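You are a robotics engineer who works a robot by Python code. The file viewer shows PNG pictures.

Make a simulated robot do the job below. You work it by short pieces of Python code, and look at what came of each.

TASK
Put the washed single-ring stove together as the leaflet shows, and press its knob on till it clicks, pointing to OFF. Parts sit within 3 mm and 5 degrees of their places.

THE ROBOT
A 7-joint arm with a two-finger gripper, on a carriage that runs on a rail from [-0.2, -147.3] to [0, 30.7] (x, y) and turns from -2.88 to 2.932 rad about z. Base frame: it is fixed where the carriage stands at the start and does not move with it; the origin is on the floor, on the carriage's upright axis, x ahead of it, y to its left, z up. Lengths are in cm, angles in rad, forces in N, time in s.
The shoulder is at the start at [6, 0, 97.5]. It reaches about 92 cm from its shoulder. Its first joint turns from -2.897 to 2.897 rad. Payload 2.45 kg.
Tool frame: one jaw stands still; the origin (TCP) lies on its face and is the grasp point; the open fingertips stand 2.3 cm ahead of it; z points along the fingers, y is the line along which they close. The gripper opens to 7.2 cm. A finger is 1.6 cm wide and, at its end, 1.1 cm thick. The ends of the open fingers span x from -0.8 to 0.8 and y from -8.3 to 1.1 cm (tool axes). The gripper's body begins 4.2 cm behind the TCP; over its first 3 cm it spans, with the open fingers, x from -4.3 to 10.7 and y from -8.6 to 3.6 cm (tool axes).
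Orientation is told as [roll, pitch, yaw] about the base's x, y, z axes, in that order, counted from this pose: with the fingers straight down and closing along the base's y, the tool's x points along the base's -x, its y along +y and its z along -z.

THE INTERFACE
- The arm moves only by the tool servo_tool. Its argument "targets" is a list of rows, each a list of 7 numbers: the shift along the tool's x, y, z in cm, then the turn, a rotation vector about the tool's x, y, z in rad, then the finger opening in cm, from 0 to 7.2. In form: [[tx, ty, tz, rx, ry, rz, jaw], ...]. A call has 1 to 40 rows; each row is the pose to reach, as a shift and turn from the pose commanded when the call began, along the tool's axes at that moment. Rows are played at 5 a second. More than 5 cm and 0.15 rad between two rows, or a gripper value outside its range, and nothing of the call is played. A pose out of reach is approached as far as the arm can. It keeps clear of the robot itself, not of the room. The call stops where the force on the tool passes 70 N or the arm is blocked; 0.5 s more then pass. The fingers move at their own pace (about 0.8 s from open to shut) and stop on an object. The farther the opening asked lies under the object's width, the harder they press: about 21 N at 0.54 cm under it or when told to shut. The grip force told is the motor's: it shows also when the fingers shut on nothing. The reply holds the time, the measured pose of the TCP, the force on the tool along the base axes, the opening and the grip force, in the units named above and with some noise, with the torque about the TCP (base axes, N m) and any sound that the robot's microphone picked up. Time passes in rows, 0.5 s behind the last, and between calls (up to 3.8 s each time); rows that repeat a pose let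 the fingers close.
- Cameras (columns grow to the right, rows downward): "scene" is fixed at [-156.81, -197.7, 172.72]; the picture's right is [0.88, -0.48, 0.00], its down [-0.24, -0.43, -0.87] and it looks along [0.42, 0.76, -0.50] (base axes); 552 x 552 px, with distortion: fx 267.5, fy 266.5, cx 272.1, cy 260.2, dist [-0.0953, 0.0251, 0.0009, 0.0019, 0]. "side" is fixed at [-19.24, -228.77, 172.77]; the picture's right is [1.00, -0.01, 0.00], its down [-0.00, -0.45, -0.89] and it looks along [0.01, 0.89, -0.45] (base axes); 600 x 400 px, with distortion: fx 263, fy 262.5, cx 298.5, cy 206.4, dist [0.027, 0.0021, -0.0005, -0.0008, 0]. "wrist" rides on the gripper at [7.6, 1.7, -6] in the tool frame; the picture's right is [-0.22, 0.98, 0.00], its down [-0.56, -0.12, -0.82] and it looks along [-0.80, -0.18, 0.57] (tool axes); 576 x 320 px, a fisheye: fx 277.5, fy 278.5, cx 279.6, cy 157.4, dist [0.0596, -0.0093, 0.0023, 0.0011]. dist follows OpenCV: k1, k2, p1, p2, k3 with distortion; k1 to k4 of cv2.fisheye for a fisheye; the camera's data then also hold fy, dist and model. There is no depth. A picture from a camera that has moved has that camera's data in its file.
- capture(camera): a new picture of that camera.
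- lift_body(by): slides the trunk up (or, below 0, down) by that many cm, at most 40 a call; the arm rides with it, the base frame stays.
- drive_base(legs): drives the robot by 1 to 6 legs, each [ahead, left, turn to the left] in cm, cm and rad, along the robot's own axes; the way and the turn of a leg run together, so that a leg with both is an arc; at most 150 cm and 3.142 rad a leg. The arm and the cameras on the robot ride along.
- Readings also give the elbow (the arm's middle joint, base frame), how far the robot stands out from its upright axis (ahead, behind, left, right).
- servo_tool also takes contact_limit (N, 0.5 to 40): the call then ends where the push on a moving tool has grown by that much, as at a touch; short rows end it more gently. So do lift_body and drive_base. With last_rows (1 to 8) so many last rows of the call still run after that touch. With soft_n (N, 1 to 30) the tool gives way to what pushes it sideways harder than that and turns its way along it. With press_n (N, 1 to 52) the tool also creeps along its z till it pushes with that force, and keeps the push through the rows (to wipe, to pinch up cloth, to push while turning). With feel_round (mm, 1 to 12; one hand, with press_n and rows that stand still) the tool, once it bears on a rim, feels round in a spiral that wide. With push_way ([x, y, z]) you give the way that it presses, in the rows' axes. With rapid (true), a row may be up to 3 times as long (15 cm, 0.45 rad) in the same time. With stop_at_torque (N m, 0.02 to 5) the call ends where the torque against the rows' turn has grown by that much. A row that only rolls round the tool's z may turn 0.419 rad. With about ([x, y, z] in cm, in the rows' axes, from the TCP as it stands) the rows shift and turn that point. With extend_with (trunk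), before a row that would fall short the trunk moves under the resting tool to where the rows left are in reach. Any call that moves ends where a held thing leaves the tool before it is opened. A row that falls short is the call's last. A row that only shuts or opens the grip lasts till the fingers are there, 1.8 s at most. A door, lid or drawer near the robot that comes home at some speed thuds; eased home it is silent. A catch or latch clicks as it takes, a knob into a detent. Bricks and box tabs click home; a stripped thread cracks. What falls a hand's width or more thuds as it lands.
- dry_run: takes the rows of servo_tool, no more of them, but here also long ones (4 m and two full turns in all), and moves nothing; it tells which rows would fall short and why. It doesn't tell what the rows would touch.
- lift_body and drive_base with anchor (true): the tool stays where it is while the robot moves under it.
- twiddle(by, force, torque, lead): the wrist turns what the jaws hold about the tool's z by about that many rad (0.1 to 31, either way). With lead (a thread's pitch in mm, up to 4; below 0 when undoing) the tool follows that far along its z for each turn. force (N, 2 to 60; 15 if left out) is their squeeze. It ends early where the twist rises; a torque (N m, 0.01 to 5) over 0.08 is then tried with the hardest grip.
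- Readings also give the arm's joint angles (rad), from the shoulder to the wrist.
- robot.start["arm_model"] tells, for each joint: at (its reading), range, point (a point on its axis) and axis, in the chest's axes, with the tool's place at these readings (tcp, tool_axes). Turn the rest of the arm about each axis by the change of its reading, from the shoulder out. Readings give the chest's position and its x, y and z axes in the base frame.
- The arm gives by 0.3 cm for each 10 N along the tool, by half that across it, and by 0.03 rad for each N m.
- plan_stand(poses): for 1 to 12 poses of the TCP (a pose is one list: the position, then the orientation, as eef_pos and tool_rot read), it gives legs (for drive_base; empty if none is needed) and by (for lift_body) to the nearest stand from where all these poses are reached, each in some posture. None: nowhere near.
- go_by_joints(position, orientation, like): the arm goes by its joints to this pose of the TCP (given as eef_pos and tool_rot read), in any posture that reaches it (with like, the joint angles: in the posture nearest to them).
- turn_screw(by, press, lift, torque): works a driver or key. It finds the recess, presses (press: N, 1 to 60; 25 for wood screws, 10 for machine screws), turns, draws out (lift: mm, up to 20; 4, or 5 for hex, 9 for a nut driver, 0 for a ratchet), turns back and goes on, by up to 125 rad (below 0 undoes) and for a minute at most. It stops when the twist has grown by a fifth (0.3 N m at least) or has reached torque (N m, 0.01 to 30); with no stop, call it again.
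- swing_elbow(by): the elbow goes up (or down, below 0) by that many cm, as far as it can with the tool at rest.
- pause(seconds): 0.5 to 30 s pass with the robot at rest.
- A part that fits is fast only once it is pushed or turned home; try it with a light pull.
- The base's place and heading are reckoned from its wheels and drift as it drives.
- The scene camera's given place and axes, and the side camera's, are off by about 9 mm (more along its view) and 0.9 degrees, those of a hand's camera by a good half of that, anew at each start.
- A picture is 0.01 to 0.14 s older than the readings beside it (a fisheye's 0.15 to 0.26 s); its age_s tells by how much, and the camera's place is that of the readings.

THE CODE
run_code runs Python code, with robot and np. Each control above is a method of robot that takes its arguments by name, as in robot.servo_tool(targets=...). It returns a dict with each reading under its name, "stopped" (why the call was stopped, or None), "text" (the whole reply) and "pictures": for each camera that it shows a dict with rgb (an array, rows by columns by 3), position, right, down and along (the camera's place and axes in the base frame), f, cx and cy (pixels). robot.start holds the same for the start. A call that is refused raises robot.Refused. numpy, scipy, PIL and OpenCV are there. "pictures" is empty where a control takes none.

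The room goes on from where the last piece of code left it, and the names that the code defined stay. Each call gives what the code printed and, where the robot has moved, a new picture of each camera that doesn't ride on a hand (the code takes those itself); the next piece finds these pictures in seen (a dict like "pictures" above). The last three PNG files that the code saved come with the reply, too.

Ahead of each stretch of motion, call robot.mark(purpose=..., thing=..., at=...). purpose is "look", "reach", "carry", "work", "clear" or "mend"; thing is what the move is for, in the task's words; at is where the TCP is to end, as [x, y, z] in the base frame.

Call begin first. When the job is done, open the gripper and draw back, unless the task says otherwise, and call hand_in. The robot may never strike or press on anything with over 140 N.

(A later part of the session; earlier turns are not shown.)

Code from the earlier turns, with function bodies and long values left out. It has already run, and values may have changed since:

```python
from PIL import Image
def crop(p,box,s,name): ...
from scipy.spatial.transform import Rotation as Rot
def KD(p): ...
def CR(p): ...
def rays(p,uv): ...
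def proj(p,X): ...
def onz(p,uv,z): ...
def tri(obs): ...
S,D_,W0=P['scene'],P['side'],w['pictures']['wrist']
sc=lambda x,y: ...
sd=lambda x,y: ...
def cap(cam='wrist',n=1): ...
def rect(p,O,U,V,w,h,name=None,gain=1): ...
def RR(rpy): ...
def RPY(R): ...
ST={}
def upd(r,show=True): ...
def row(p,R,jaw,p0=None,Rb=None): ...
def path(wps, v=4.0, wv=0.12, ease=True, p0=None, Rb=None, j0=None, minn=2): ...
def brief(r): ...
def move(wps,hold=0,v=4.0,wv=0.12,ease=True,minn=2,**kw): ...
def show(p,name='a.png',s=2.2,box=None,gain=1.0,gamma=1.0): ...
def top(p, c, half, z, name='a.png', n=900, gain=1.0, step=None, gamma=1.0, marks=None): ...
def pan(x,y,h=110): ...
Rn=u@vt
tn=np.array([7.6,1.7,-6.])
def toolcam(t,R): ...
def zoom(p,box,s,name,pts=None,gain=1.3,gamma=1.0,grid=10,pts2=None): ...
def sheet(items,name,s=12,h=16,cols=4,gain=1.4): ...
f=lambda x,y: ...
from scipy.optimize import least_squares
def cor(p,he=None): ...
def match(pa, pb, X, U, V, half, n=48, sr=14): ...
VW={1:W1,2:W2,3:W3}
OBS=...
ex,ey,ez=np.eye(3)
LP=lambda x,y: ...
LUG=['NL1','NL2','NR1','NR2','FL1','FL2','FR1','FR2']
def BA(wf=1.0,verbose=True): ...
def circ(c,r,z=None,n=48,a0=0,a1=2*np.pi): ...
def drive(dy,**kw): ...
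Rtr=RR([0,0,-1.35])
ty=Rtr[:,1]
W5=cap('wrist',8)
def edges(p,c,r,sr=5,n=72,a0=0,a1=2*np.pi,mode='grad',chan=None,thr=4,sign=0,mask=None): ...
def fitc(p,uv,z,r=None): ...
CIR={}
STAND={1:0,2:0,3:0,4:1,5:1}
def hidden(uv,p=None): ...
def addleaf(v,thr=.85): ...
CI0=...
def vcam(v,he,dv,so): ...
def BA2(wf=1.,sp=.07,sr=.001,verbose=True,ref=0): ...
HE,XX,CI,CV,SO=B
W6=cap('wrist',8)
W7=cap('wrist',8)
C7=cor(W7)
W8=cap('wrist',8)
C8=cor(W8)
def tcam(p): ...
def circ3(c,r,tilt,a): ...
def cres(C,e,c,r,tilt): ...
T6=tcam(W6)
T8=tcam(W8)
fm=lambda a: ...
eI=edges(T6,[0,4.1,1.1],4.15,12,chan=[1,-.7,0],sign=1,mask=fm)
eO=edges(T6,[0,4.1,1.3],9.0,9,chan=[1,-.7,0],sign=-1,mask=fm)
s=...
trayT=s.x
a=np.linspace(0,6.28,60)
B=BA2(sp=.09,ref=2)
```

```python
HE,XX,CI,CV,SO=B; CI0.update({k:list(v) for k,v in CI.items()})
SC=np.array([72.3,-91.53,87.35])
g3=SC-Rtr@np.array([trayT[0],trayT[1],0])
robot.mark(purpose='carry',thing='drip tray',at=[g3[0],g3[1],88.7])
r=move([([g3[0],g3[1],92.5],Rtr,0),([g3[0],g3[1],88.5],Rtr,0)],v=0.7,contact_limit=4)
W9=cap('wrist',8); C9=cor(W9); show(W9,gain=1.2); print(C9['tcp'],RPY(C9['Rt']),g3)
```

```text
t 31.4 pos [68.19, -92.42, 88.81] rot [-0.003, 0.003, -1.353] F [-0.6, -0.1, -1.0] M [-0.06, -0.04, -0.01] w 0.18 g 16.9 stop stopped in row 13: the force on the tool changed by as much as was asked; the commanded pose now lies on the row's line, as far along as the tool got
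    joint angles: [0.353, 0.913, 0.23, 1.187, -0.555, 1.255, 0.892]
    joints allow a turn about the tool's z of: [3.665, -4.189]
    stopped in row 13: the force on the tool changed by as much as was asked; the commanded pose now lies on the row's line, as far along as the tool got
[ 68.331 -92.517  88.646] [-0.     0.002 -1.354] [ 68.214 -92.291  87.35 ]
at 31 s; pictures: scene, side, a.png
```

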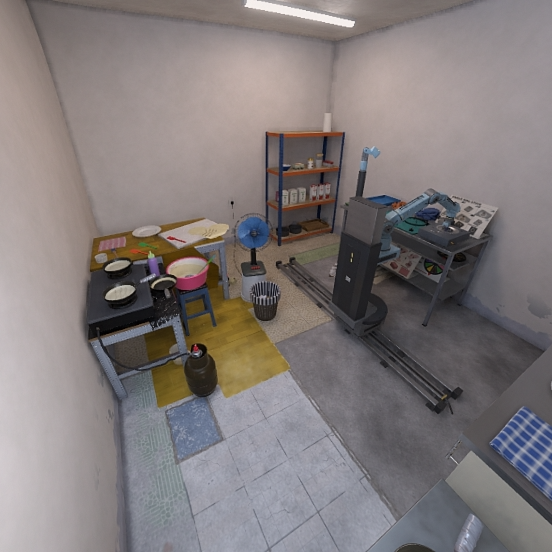

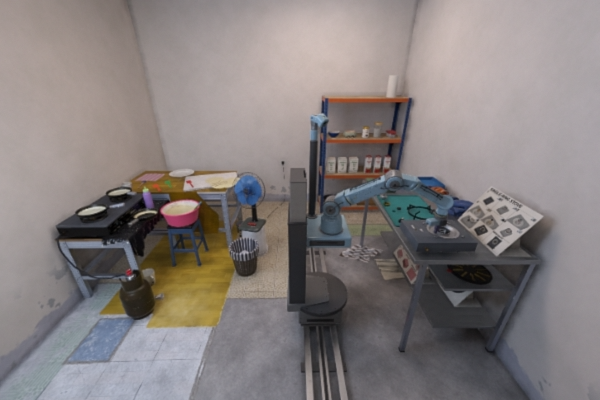

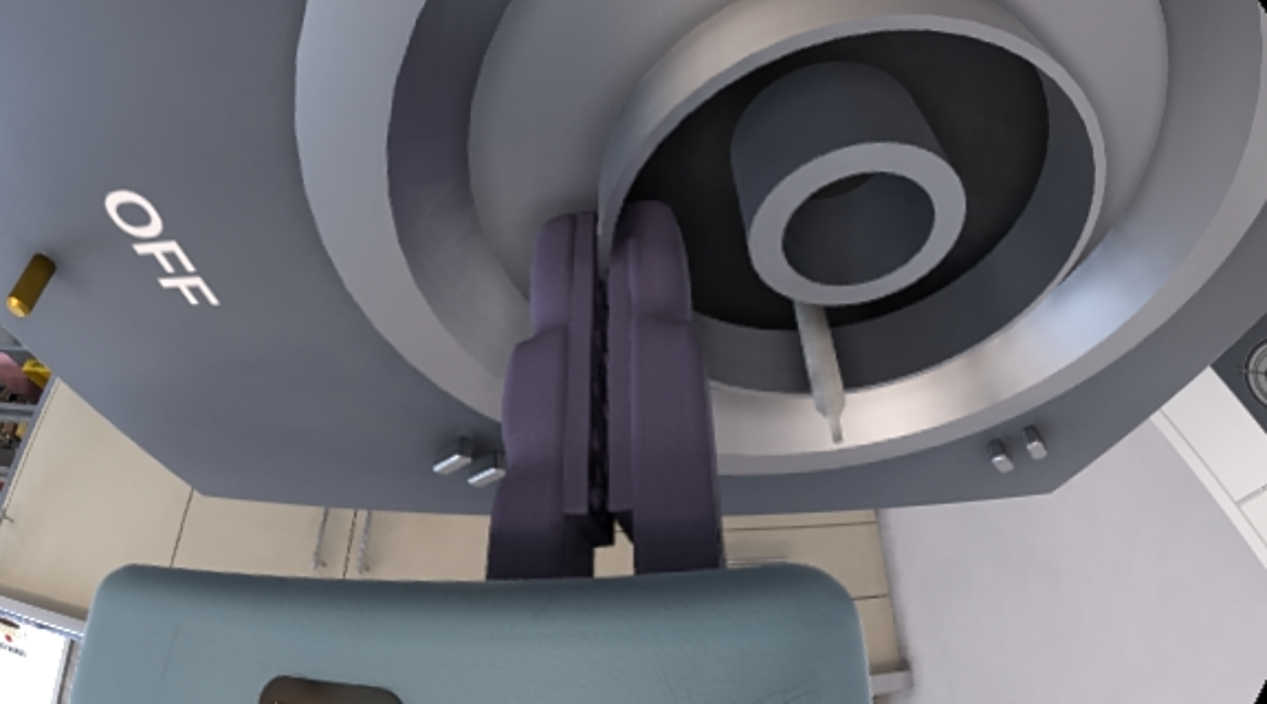

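```python
T9=tcam(W9)
eS=edges(T9,[-.1,4.1,1.4],1.9,8,sign=-1,n=48); eSi=edges(T9,[-.1,4.1,1.4],1.3,8,sign=1,n=48)
s=least_squares(lambda x:np.r_[cres(T9,eS,x[:3],1.9,[0,0]),cres(T9,eSi,x[:3],x[3],[0,0])],[0,4.1,1.3,1.3],loss='soft_l1',f_scale=.3); print(s.x,np.median(abs(s.fun)))
for z in (1.3,1.4,1.5): print(z,fitc(T9,eS,z),fitc(T9,eSi,z))
sheet([(W9,f(30,285)),(W9,f(468,462)),(W9,f(1018,448)),(W9,f(833,420))],'b.png',s=9,h=19,gain=1.5)
```

```text
[0.129 4.174 1.452 1.334] 0.09053764690503756
1.3 (array([0.288, 4.12 , 1.86 ]), 0.004, 48) (array([0.293, 4.121, 1.305]), 0.003, 48)
1.4 (array([0.182, 4.156, 1.887]), 0.004, 48) (array([0.187, 4.156, 1.324]), 0.003, 48)
1.5 (array([0.075, 4.191, 1.914]), 0.004, 48) (array([0.08 , 4.191, 1.343]), 0.003, 48)
at 31 s; pictures: b.png
```

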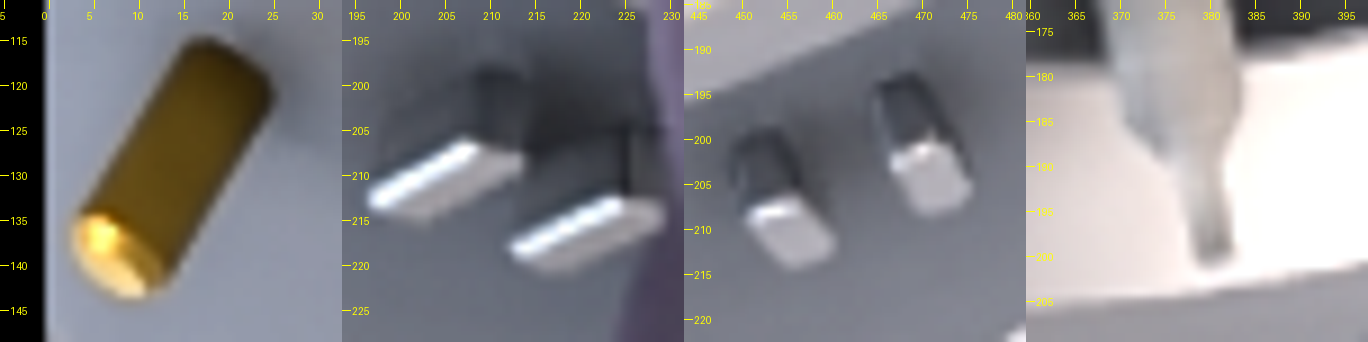

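```python
VW[9]=W9; STAND[9]=2
OBS['spin'][9]=(7.6,138.9); OBS['NR1'][9]=(205.0,210.5); OBS['NR2'][9]=(220.8,216.6); OBS['FR1'][9]=(455.3,210.4); OBS['FR2'][9]=(470.7,204.3); OBS['ign'][9]=(380.3,199.9)
CIR['sockO'][9]=eS
B=BA2(sp=.09,ref=2)
HE,XX,CI,CV,SO=B; CI0.update({k:list(v) for k,v in CI.items()})
c=CV[9]
s=least_squares(lambda x:np.r_[cres(c,eO,x[:3],CI['trayO'][3],x[3:5]),cres(c,eI,x[:3]+[0,0,x[5]],x[6],x[3:5])],[72.3,-91.6,87.5,0,0,.12,4.15],loss='soft_l1',f_scale=.3); print(s.x,np.median(abs(s.fun)))
print(np.mean([XX[n] for n in LUG],0))
```

```text
he [ 0.096 -0.038  0.35 ] [1.078 1.905 1.826] [-3.066 -0.007  0.027  0.751] sd [0.062 0.047 0.085] [0.955 2.    1.375] cost 148.90330212610954 max 14.50181028351375
so [[-0.211 -0.055 -0.001]
 [-0.066 -0.077 -0.001]
 [ 0.     0.     0.   ]]
[[ 1.    -0.087  0.009 -0.045 -0.804  1.175 -0.121]
 [ 2.    -0.002  0.117  0.033  0.433 -0.291  0.231]
 [ 3.     0.081 -0.133  0.069  0.368 -0.971  0.   ]
 [ 4.    -0.043  0.084  0.076 -0.495 -0.399 -0.535]
 [ 5.    -0.022 -0.029 -0.005  0.089  0.594  0.778]
 [ 6.     0.039  0.014 -0.078  0.43   0.256  0.359]
 [ 7.     0.023 -0.066 -0.04   0.217 -0.994 -0.401]
 [ 8.     0.034  0.019 -0.1    0.169 -0.172  0.446]
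 [ 9.    -0.025 -0.017  0.088 -0.012  0.223 -0.445]]
trayO [ 75.523 -35.504  81.82    8.991]
trayI [ 75.509 -35.485  82.025   4.163]
well [ 72.292 -91.508  87.326   7.984]
cap [ 61.764 -49.805  81.825   1.559]
sockO [ 72.359 -91.522  87.267   1.904]
NL1 [ 63.992 -83.935  87.976]
NL2 [ 64.784 -83.134  87.975]
NR1 [ 63.974 -99.052  87.972]
NR2 [ 64.738 -99.865  87.972]
FL1 [ 79.949 -83.164  87.979]
FL2 [ 80.725 -83.937  87.976]
FR1 [ 79.891 -99.895  87.983]
FR2 [ 80.668 -99.098  87.979]
spin [ 56.08  -91.49   88.537]
OFF [ 59.412 -91.555  87.413]
ign [ 72.355 -94.487  89.602]
[ 72.389 -91.778  87.55    0.002   0.001   0.125   4.196] 0.07161859759310953
[ 72.34  -91.51   87.976]
at 31 s; pictures: none, as the robot has not moved
```

```python
ST['cp']=np.array([g3[0],g3[1],88.75]); ST['cR']=Rtr
g4=ST['cp']+[-.04,.26,0]
robot.mark(purpose='carry',thing='drip tray',at=list(g4))
r=move([(g4,Rtr,0)],ease=False,minn=1)
Wt=cap('wrist',4); Tt=tcam(Wt); print(cor(Wt)['tcp'])
e=edges(Tt,[0,4.15,1.45],1.9,8,sign=-1,n=48)
s=least_squares(lambda x:cres(Tt,e,x[:3],1.904,[0,0]),[0,4.1,1.3],loss='soft_l1',f_scale=.3); print(s.x,np.median(abs(s.fun)))
e=edges(Tt,[-.15,4.15,1.08],4.2,4,sign=1,mask=fm); print(fitc(Tt,e,1.075))
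```

```text
t 32.1 pos [68.22, -92.15, 88.87] rot [-0.003, 0.003, -1.353] F [0.1, 0.1, -0.3] M [0.0, -0.01, -0.02] w 0.15 g 17.1 stop None
    joint angles: [0.347, 0.908, 0.23, 1.197, -0.553, 1.25, 0.901]
    joints allow a turn about the tool's z of: [3.665, -4.189]
[ 68.206 -92.089  88.761]
[-0.214  4.187  1.53 ] 0.0893030891379332
(array([-0.177,  4.148,  4.213]), 0.01, 54)
at 32 s; pictures: scene, side
```

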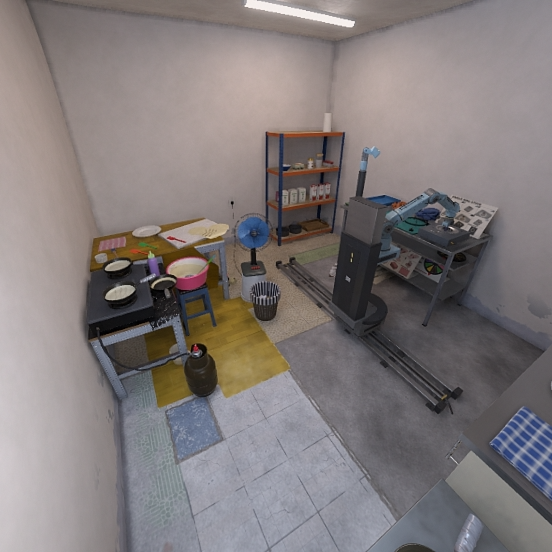

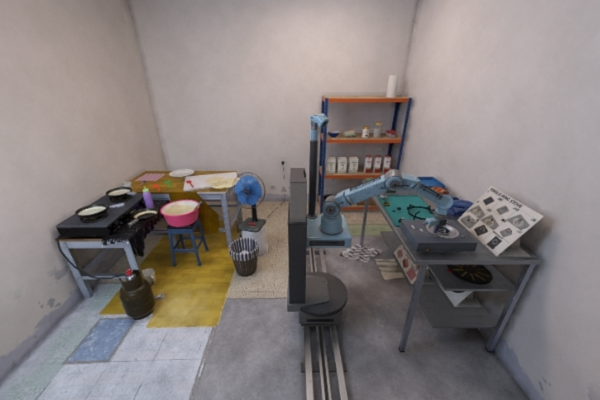

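```python
p0=ST['cp'].copy()
robot.mark(purpose='clear',thing='drip tray',at=[p0[0],p0[1]+3,96])
rows=[row(p0,Rtr,1.25,p0,Rtr)]*2+path([(p0+.25*ty+[0,0,.4],Rtr,1.25),(p0+.25*ty+[0,0,4],Rtr,1.25),(p0+[-.5,4,7.5],Rtr,2.0)],v=2,j0=1.25)
r=upd(robot.servo_tool(targets=rows),False); brief(r); ST['cp']=p0+[-.5,4,7.5]; ST['jaw']=2.0
W10=cap('wrist',8); C10=cor(W10); show(W10,gain=1.2); print(C10['tcp'],ST['cp'])
C0=cor(W0)
zoom(W0,(305,130,380,172),14,'b.png',gain=1.1,grid=5)
for z in (82,82.5,83,83.5): print(z,onz(C0,[(356.3,151.5),(345.5,154.8)],z).round(2).tolist(),onz(CV[5],[(5,20.5),(22,0)],z).round(2).tolist())
```

```text
t 34.6 pos [67.53, -88.1, 96.39] rot [-0.003, 0.001, -1.353] F [-0.2, -0.5, 0.1] M [-0.01, 0.0, 0.02] w 1.85 g 0.1 stop None
    joint angles: [0.284, 0.789, 0.218, 1.189, -0.564, 1.398, 0.885]
    joints allow a turn about the tool's z of: [3.665, -4.189]
[ 67.594 -88.129  96.332] [ 67.674 -88.031  96.25 ]
82 [[56.85, -30.08, 82.0], [57.72, -32.94, 82.0]] [[54.67, -33.17, 82.0], [56.99, -32.32, 82.0]]
82.5 [[56.14, -30.17, 82.5], [56.99, -32.99, 82.5]] [[55.31, -33.01, 82.5], [57.54, -32.2, 82.5]]
83 [[55.42, -30.25, 83.0], [56.26, -33.04, 83.0]] [[55.95, -32.86, 83.0], [58.09, -32.07, 83.0]]
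83.5 [[54.7, -30.34, 83.5], [55.54, -33.1, 83.5]] [[56.59, -32.7, 83.5], [58.64, -31.94, 83.5]]
at 35 s; pictures: scene, side, a.png, b.png
```

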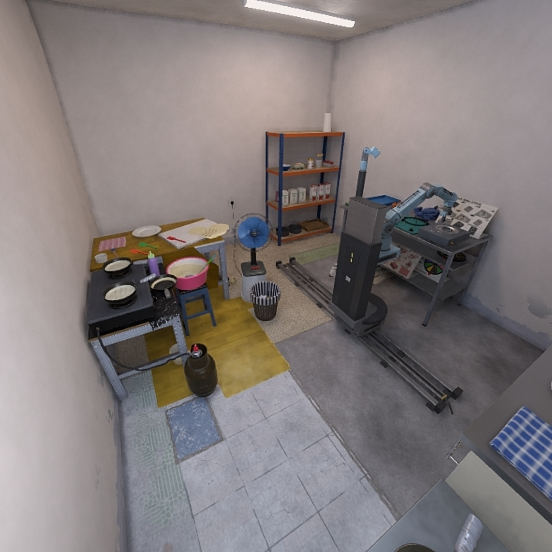

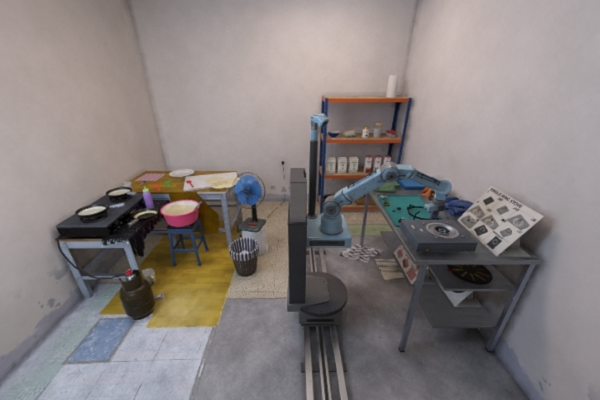

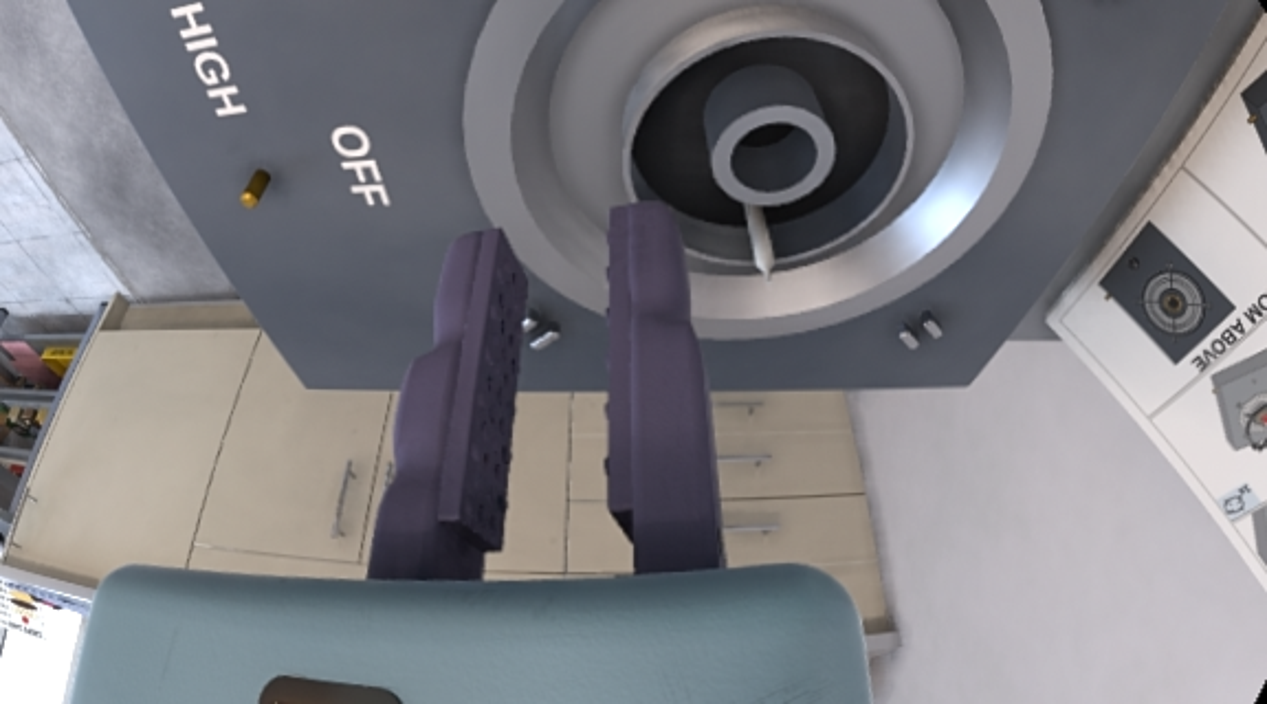

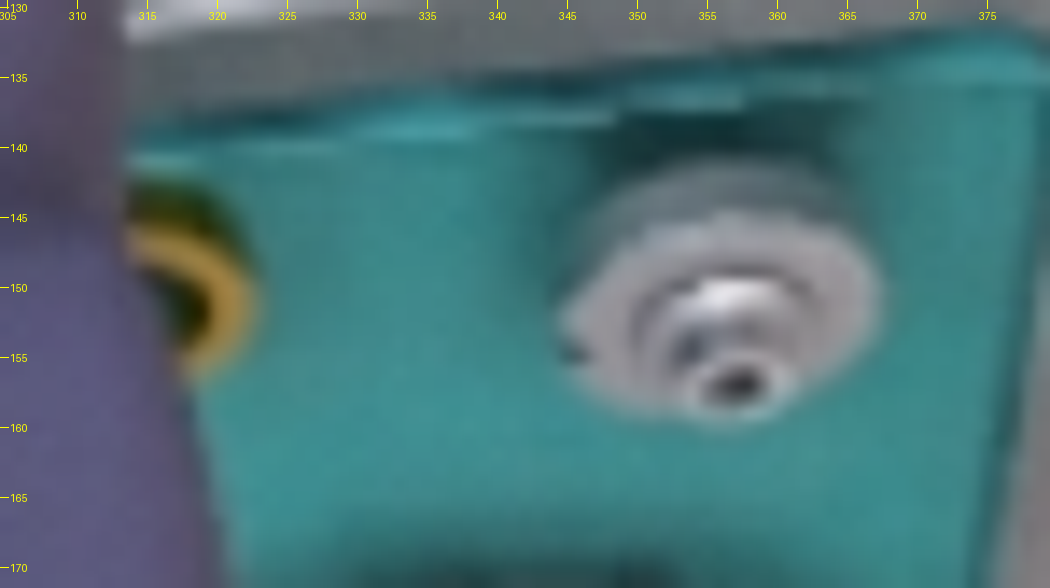

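```python
Rb=RR([0,0,1.4]); BU=np.array([55.3,-30.1,83.1])
robot.mark(purpose='reach',thing='burner',at=list(BU+3*Rb[:,1]+[0,0,1]))
r=move([([55,-49,95],RR([0,0,0.85]),7.2)],wv=0.13)
W11=cap('wrist',8); C11=cor(W11); show(W11,gain=1.2); print(C11['tcp'],ST['cp'])
h=BU+3.6*Rb[:,1]+2.5*Rb[:,0]; h[2]=90
r=move([(h,Rb,7.2)])
W12=cap('wrist',8); C12=cor(W12); show(W12,'b.png',gain=1.2); print(C12['tcp'],ST['cp'])
```

```text
t 38.7 pos [55.09, -49.17, 95.0] rot [0.002, 0.0, 0.852] F [0.5, -0.3, 0.5] M [0.01, 0.0, 0.01] w 7.21 g 0.0 stop None
    joint angles: [-0.084, 0.749, 0.731, 1.51, -0.897, 1.285, -0.281]
    joints allow a turn about the tool's z of: [5.411, -2.793]
[ 55.171 -49.213  94.996] [ 55. -49.  95.]
t 40.5 pos [51.28, -31.92, 90.06] rot [0.004, 0.006, 1.402] F [0.0, 0.7, 0.4] M [-0.03, 0.0, 0.01] w 7.21 g 0.1 stop None
    joint angles: [-0.443, 0.995, 0.74, 1.182, -1.058, 1.421, -0.635]
    joints allow a turn about the tool's z of: [5.411, -2.443]
[ 51.364 -31.893  89.95 ] [ 51.327 -31.952  90.   ]
at 41 s; pictures: scene, side, a.png, b.png
```

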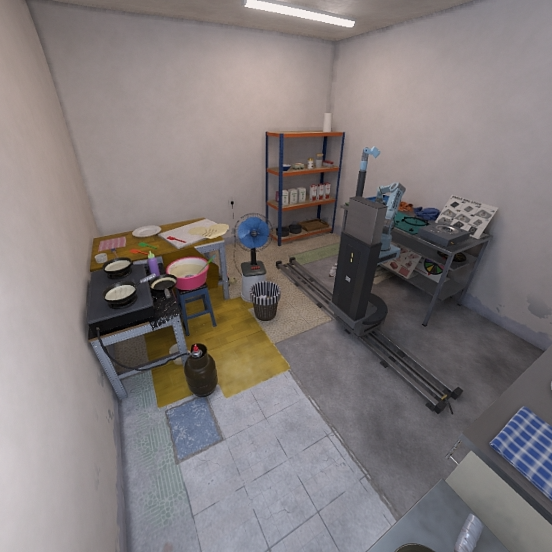

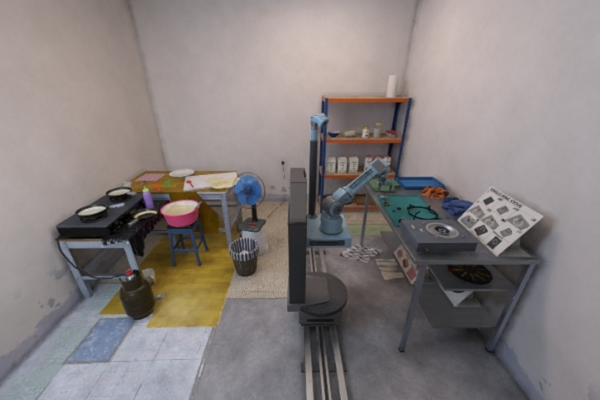

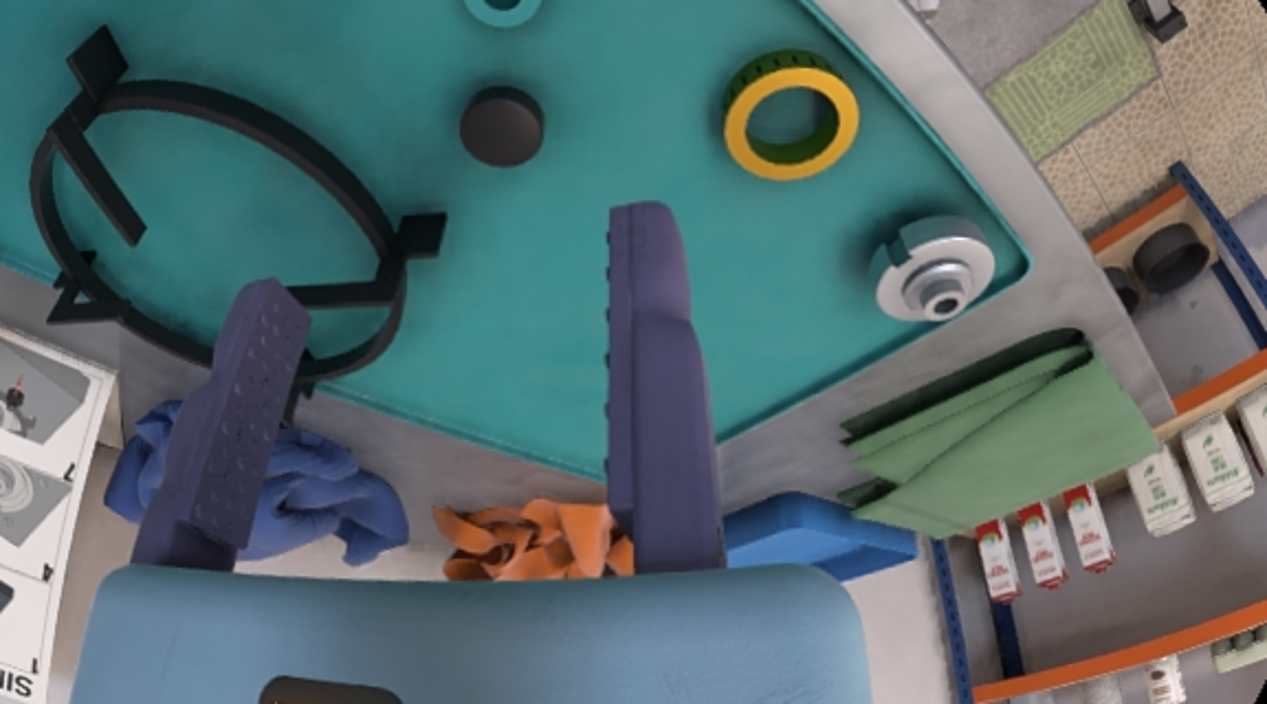

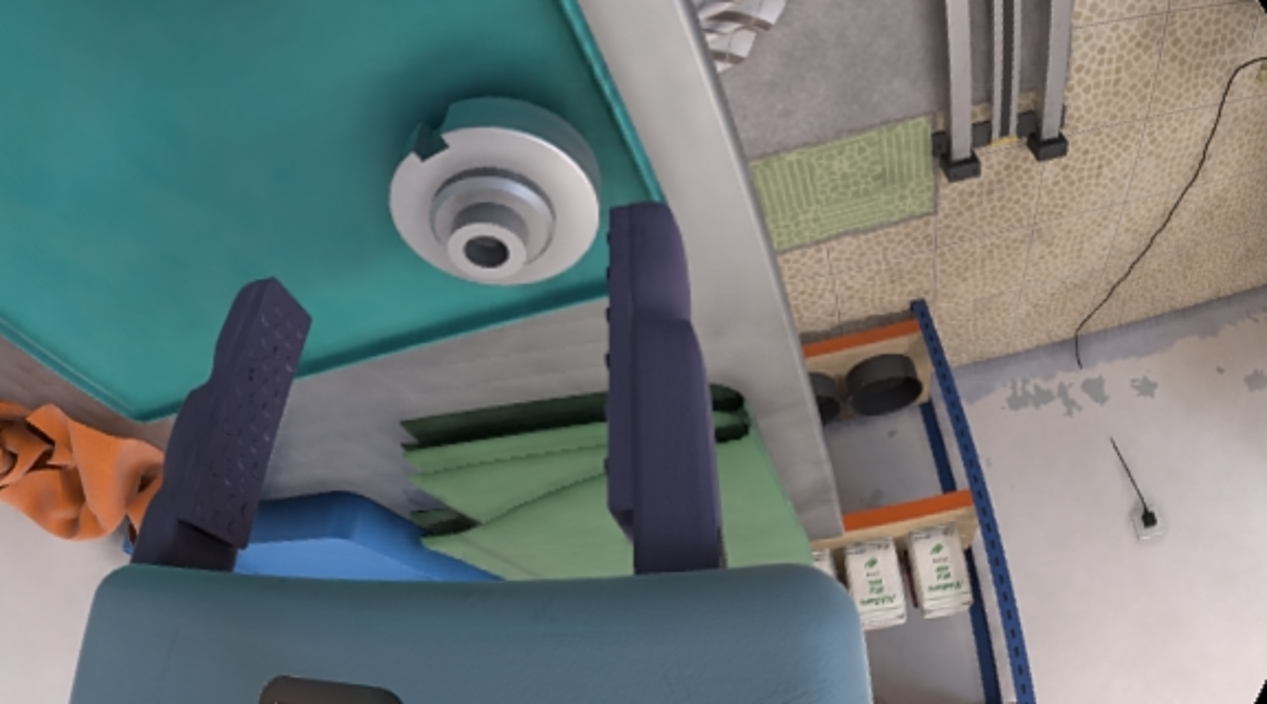

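```python
bt=tri([(C11,f(945,304)),(C12,f(485,251))]); print(bt)
bf=tri([(C11,f(935,278)),(C12,f(495,208))]); print(bf)
rg=tri([(C11,f(791,124)),(CV[5],f(149,231)),(CV[6],f(77,399))]); print(rg)
M=Image.new('RGB',(1500,800))
M.paste(zoom(W12,(170,35,280,135),8,None,gain=1.1),(0,0)); M.paste(zoom(W11,(390,90,460,155),8,None,gain=1.1),(900,0)); M.save('a.png')
M=Image.new('RGB',(1500,1000))
M.paste(zoom(W11,(322,15,398,90),7,None,gain=1.1),(0,0)); M.paste(zoom(W5,(35,62,110,135),7,None,gain=1.3),(550,0)); M.paste(zoom(W6,(0,135,80,205),7,None,gain=1.3),(0,520));M.paste(zoom(W6,(112,210,190,252),11,None,gain=1.8,grid=5),(600,520)); M.save('b.png')
```

```text
(array([ 56.02, -29.73,  84.25]), [array([-0.1,  0.2]), array([ 0.2, -0.3])])
(array([ 55.97, -29.76,  82.64]), [array([ 0.1, -0.3]), array([-0.4,  0.4])])
(array([ 55.24, -41.08,  81.67]), [array([ 0.1, -0.2]), array([-0.3, -1.1]), array([0.6, 1.3])])
at 41 s; pictures: a.png, b.png
```

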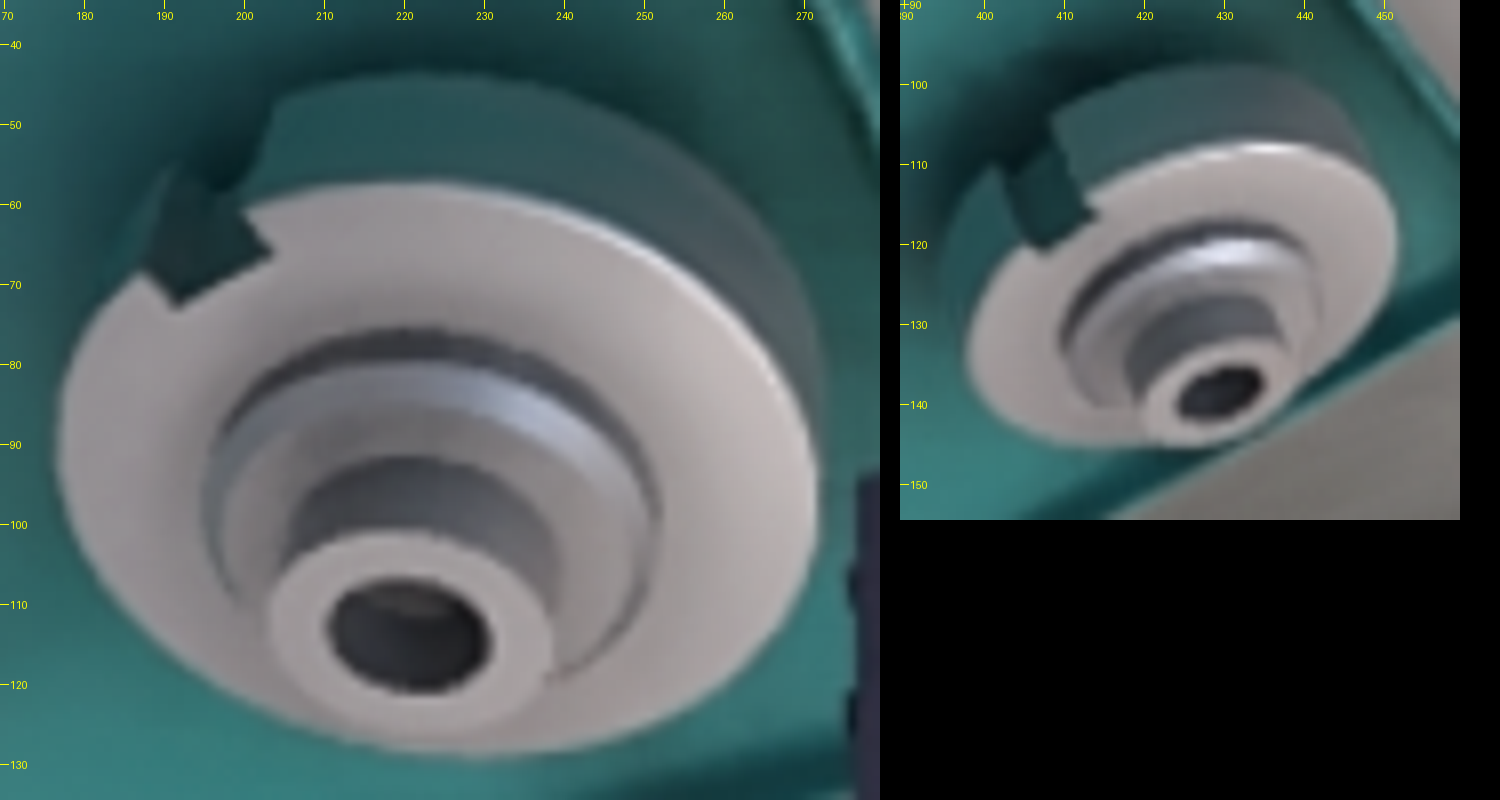

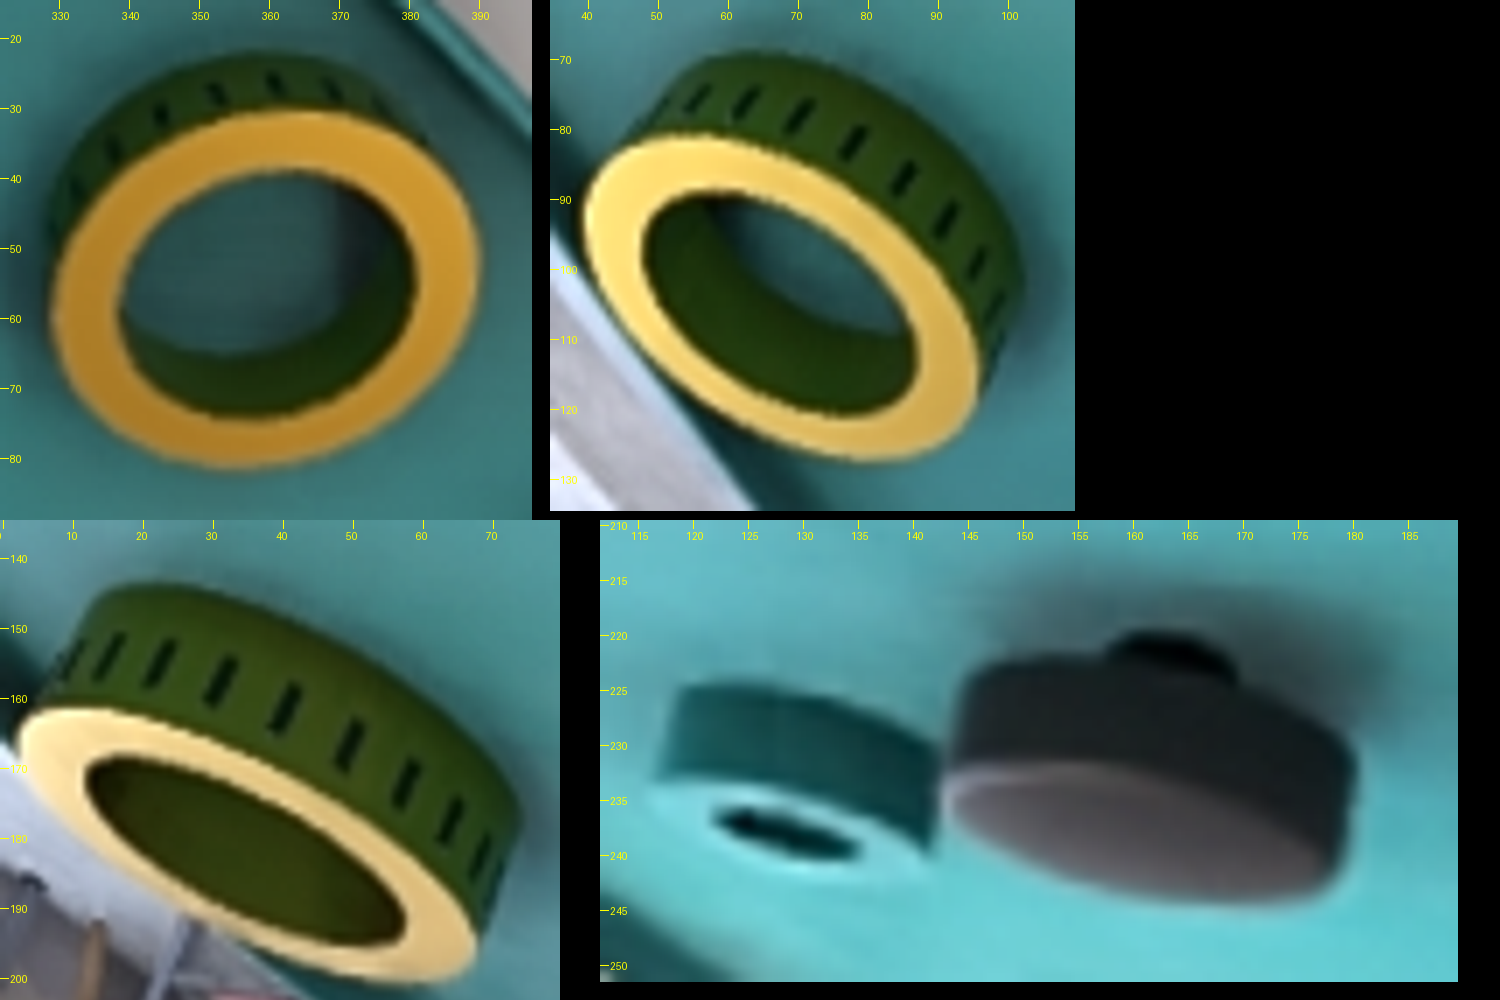

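```python
VW.update({10:W10,11:W11,12:W12}); STAND.update({10:2,11:2,12:2})
def edges2(p,c,r,sr=4,**kw):
    e=edges(p,c,r,sr,**kw); x=fitc(p,e,c[2])[0]; return edges(p,[x[0],x[1],c[2]],x[2],2,**kw)
RC=[1,0,0]
CIR['bF']={12:edges2(C12,bf[0],3.1,chan=RC,sign=-1,a0=-1.0,a1=4.6,n=50),11:edges2(C11,bf[0],3.1,chan=RC,sign=-1,a0=-1.0,a1=4.6,n=50,mask=lambda a:418<a[0]<441 and a[1]>132)}
CIR['bH']={12:edges2(C12,bt[0],.6,3,chan=RC,sign=1,n=20),11:edges2(C11,bt[0],.6,2,chan=RC,sign=1,n=16)}
CIR['rO']={v:edges2(c,rg[0],2.5,chan=RC,sign=-1,n=40) for v,c in ((11,C11),(5,CV[5]),(6,CV[6]))}
CIR['rI']={v:edges2(c,rg[0],1.75,3,chan=RC,sign=1,n=40) for v,c in ((11,C11),(5,CV[5]),(6,CV[6]))}
CIR['cap'][11]=edges2(C11,CI['cap'][:3],1.56,3,chan=[0,1,0],sign=1,n=40,mask=lambda a:a[1]<56)
CIR['sockO'][10]=edges2(C10,CI['sockO'][:3],1.9,3,sign=-1,n=40)
OBS['n1']={12:(203.7,66.2),11:(414.3,116.3),5:(1.0,22.7)}; OBS['n2']={12:(191.4,73.2),11:(407.2,121.4),5:(9.0,18.2)}
m=match(CV[1],C10,XX['OFF'],ex,ey,1.8); print(m,OBS['OFF'][1]); 
X=onz(CV[1],OBS['OFF'][1],XX['OFF'][2])[0]; OBS['OFF'][10]=match(CV[1],C10,X,ex,ey,1.8)[1]; OBS['OFF'][9]=match(CV[1],CV[9],X,ex,ey,1.8)[1]
del OBS['spin'][9]
B=BA2(sp=.08,ref=2)
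HE,XX,CI,CV,SO=B; CI0.update({k:list(v) for k,v in CI.items()})
```

```text
(array([436.693,  35.813]), array([160.084,  76.861]), np.float32(0.97669375)) [436.689  35.89 ]
Traceback (most recent call last):
  File "code31", line 16, in <module>
    B=BA2(sp=.08,ref=2)
  File "code18", line 17, in BA2
    x0=np.r_[HE,-2.9,0,0,.8,np.zeros(6*len(vs)),np.zeros(3*ns),np.array([CI0[k] for k in cn]).ravel(),X0.ravel()]
                                                                         ~~~^^^
KeyError: 'bF'
at 41 s; pictures: none, as the robot has not moved
```

```python
CI0.update(bF=[*bf[0],3.1],bH=[*bt[0],.6],rO=[*rg[0],2.5],rI=[*rg[0],1.75])
B=BA2(sp=.08,ref=2)
HE,XX,CI,CV,SO=B; CI0.update({k:list(v) for k,v in CI.items()})
top(CV[12],CI['bF'],4,CI['bF'][2],'a.png',gain=1.2,marks=np.vstack([circ(CI['bF'],CI['bF'][3]),circ(CI['bF'],1.75),[XX['n1'],XX['n2']]]))
n=(XX['n1']+XX['n2'])/2-CI['bF'][:3]; print(np.degrees(np.arctan2(n[1],n[0])),np.linalg.norm(n),np.linalg.norm(XX['n1']-XX['n2']))
for z in (81.2,81.4,81.6): print(z,np.linalg.norm(onz(CV[12],[(222,43.3),(245,48.2)],z)[:,:2]-CI['bF'][:2],axis=1))
```

```text
he [0.187 0.04  0.25 ] [1.476 0.969 2.563] [-3.13   0.001  0.075  0.758] sd [0.044 0.03  0.073] [0.871 1.489 0.966] cost 175.8916097703817 max 14.511875767872388
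so [[-0.064  0.022 -0.001]
 [ 0.061  0.106 -0.002]
 [ 0.    -0.     0.   ]]
[[ 1.    -0.136 -0.012 -0.051 -0.785  0.964 -0.046]
 [ 2.     0.035  0.099  0.054  0.402 -0.488  0.266]
 [ 3.     0.075 -0.08   0.075  0.576 -1.155 -0.05 ]
 [ 4.    -0.011  0.122  0.092 -0.51  -0.5   -0.346]
 [ 5.    -0.045  0.028 -0.033  0.086  0.563  0.788]
 [ 6.     0.072 -0.045 -0.103  0.651  0.373  0.568]
 [ 7.    -0.01  -0.092 -0.042  0.158 -0.634 -0.646]
 [ 8.     0.029  0.057 -0.113  0.254 -0.299  0.262]
 [ 9.    -0.031  0.027  0.063  0.116  0.475 -0.313]
 [10.     0.036 -0.049  0.014 -0.128 -0.285 -0.167]
 [11.    -0.02   0.029 -0.009 -0.192  0.166  0.034]
 [12.    -0.014 -0.069  0.039 -0.062  0.116 -0.053]]
trayO [ 75.728 -35.19   81.841   9.025]
trayI [ 75.713 -35.172  82.049   4.179]
well [ 72.353 -91.378  87.372   8.003]
cap [ 61.877 -49.509  81.831   1.576]
sockO [ 72.415 -91.393  87.315   1.909]
bF [ 55.842 -29.985  83.085   2.977]
bH [ 55.827 -30.005  84.549   0.596]
rO [ 55.197 -40.93   81.687   2.569]
rI [ 55.201 -40.929  81.688   1.799]
NL1 [ 64.047 -83.771  88.024]
NL2 [ 64.842 -82.969  88.023]
NR1 [ 63.999 -98.928  88.022]
NR2 [ 64.764 -99.744  88.021]
FL1 [ 80.046 -83.026  88.027]
FL2 [ 80.822 -83.803  88.024]
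FR1 [ 79.956 -99.797  88.03 ]
FR2 [ 80.736 -98.999  88.026]
spin [ 56.1   -91.333  88.586]
OFF [ 59.445 -91.405  87.454]
ign [ 72.407 -94.366  89.656]
n1 [ 55.685 -32.514  83.059]
n2 [ 56.597 -32.428  83.08 ]
-83.14193609944557 2.503683857012634 0.9161595785274416
81.2 [2.704 2.67 ]
81.4 [2.825 2.793]
81.6 [2.947 2.916]
at 41 s; pictures: a.png
```

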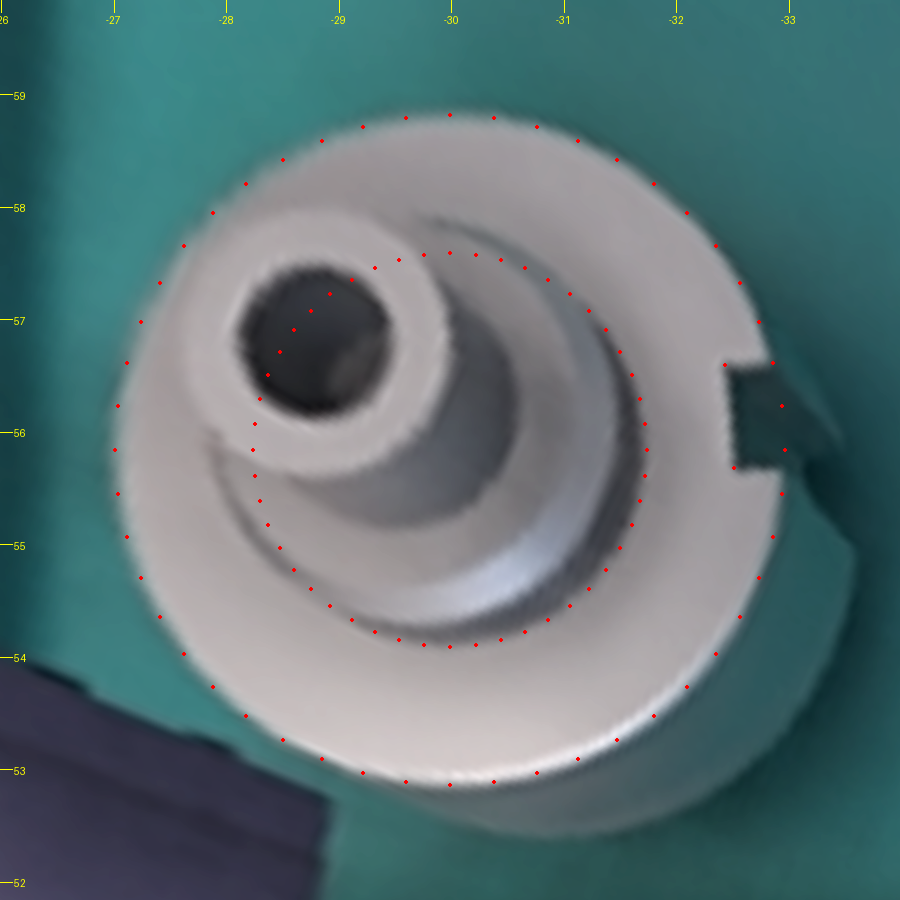

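```python
del OBS['NR2'][9]
BU=CI['bF'][:3].copy()
g=BU+3.4*Rb[:,1]; g[2]=84.55
robot.mark(purpose='reach',thing='burner',at=list(g))
r=move([(g+[0,0,2],Rb,7.2),(g,Rb,6.9)],v=2)
W13=cap('wrist',8); C13=cor(W13); T13=tcam(W13); print(C13['tcp'],ST['cp'])
def fit3(C,c,r,sr=8,tilt=False,**kw):
    c=np.array(c,float)
    for s_ in (sr,2.5):
        e=edges(C,c,r,s_,**kw); s=least_squares(lambda x:cres(C,e,x[:3],r,x[3:5] if tilt else [0,0]),np.r_[c,0,0],loss='soft_l1',f_scale=.3); c=s.x[:3]
    print('fit',s.x if tilt else s.x[:3],'res',round(float(np.median(abs(s.fun))),2),len(e)); return s.x[:3],e
c,e=fit3(T13,[0,-3.4,1.47],2.977,chan=RC,sign=-1)
c2,e2=fit3(T13,c-[0,0,1.465],.596,4,chan=RC,sign=1,n=24)
zoom(W13,(50,40,350,270),4,'a.png',np.vstack([e,e2]),1.2,grid=20)
```

```text
t 42.1 pos [52.51, -29.42, 84.67] rot [-0.001, -0.004, 1.4] F [0.2, -0.1, 0.4] M [0.0, 0.0, -0.01] w 6.89 g 0.0 stop None
    joint angles: [-0.503, 1.115, 0.702, 1.072, -1.07, 1.375, -0.63]
    joints allow a turn about the tool's z of: [5.236, -2.443]
[ 52.494 -29.467  84.615] [ 52.491 -29.407  84.55 ]
fit [ 0.084 -3.371  1.542] res 0.17 62
fit [ 0.155 -3.308  0.039] res 0.1 24
at 42 s; pictures: scene, side, a.png
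```

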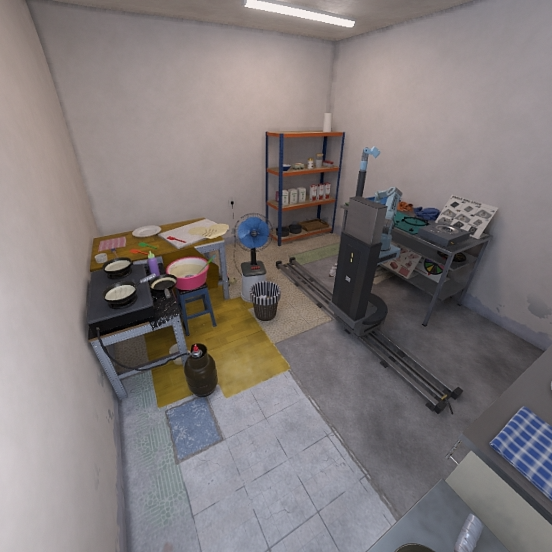

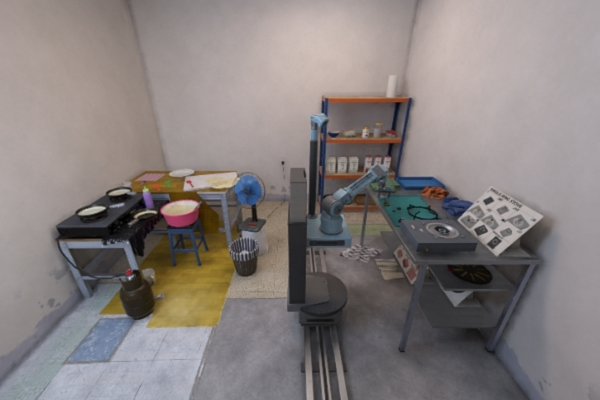

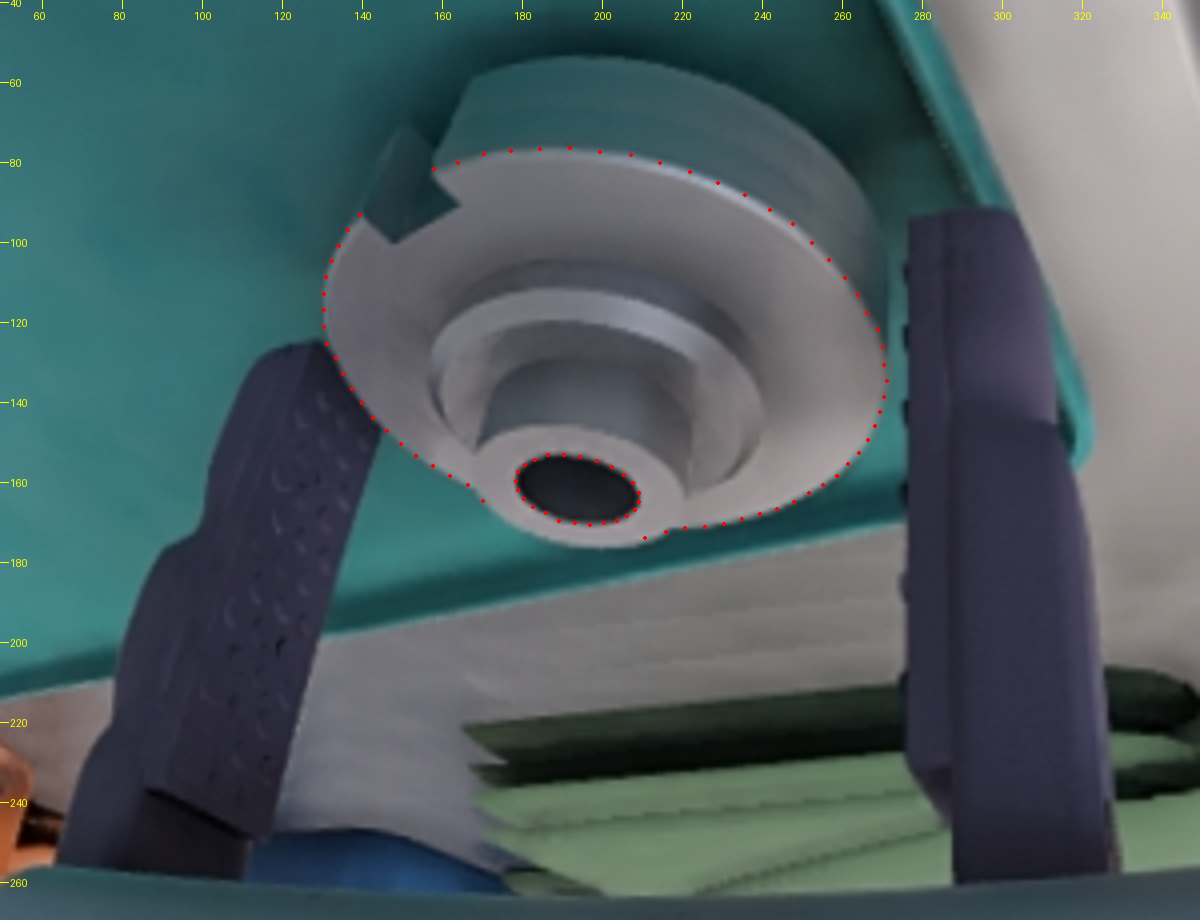

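```python
eF13,eH13=e,e2
g=ST['cp']+Rb@[.06,-.36,.05]
rows=[row(g,Rb,6.4,ST['cp'],Rb)]+[row(g,Rb,5.2,ST['cp'],Rb)]*3
r=upd(robot.servo_tool(targets=rows),False); brief(r); ST['cp']=g; ST['jaw']=5.2
W14=cap('wrist',8); T14=tcam(W14); print(cor(W14)['tcp'],ST['cp'])
c,e=fit3(T14,[0,-3.0,1.5],2.977,chan=RC,sign=-1)
c2,e2=fit3(T14,c-[0,0,1.465],.596,4,chan=RC,sign=1,n=24)
zoom(W14,(50,40,350,270),4,'a.png',np.vstack([e,e2]),1.2,grid=20)
```

```text
t 43.2 pos [52.93, -29.51, 84.61] rot [-0.002, -0.004, 1.4] F [0.2, 0.0, 2.5] M [-0.06, -0.05, -0.04] w 5.89 g 20.5 stop None
    mean force: [-0.27, -0.11, 1.46]
    joint angles: [-0.503, 1.119, 0.698, 1.061, -1.072, 1.381, -0.639]
    joints allow a turn about the tool's z of: [5.236, -2.269]
[ 52.9   -29.602  84.523] [ 52.836 -29.528  84.5  ]
fit [ 0.065 -2.96   1.485] res 0.22 58
fit [ 0.181 -2.876 -0.055] res 0.09 24
at 43 s; pictures: scene, side, a.png
```

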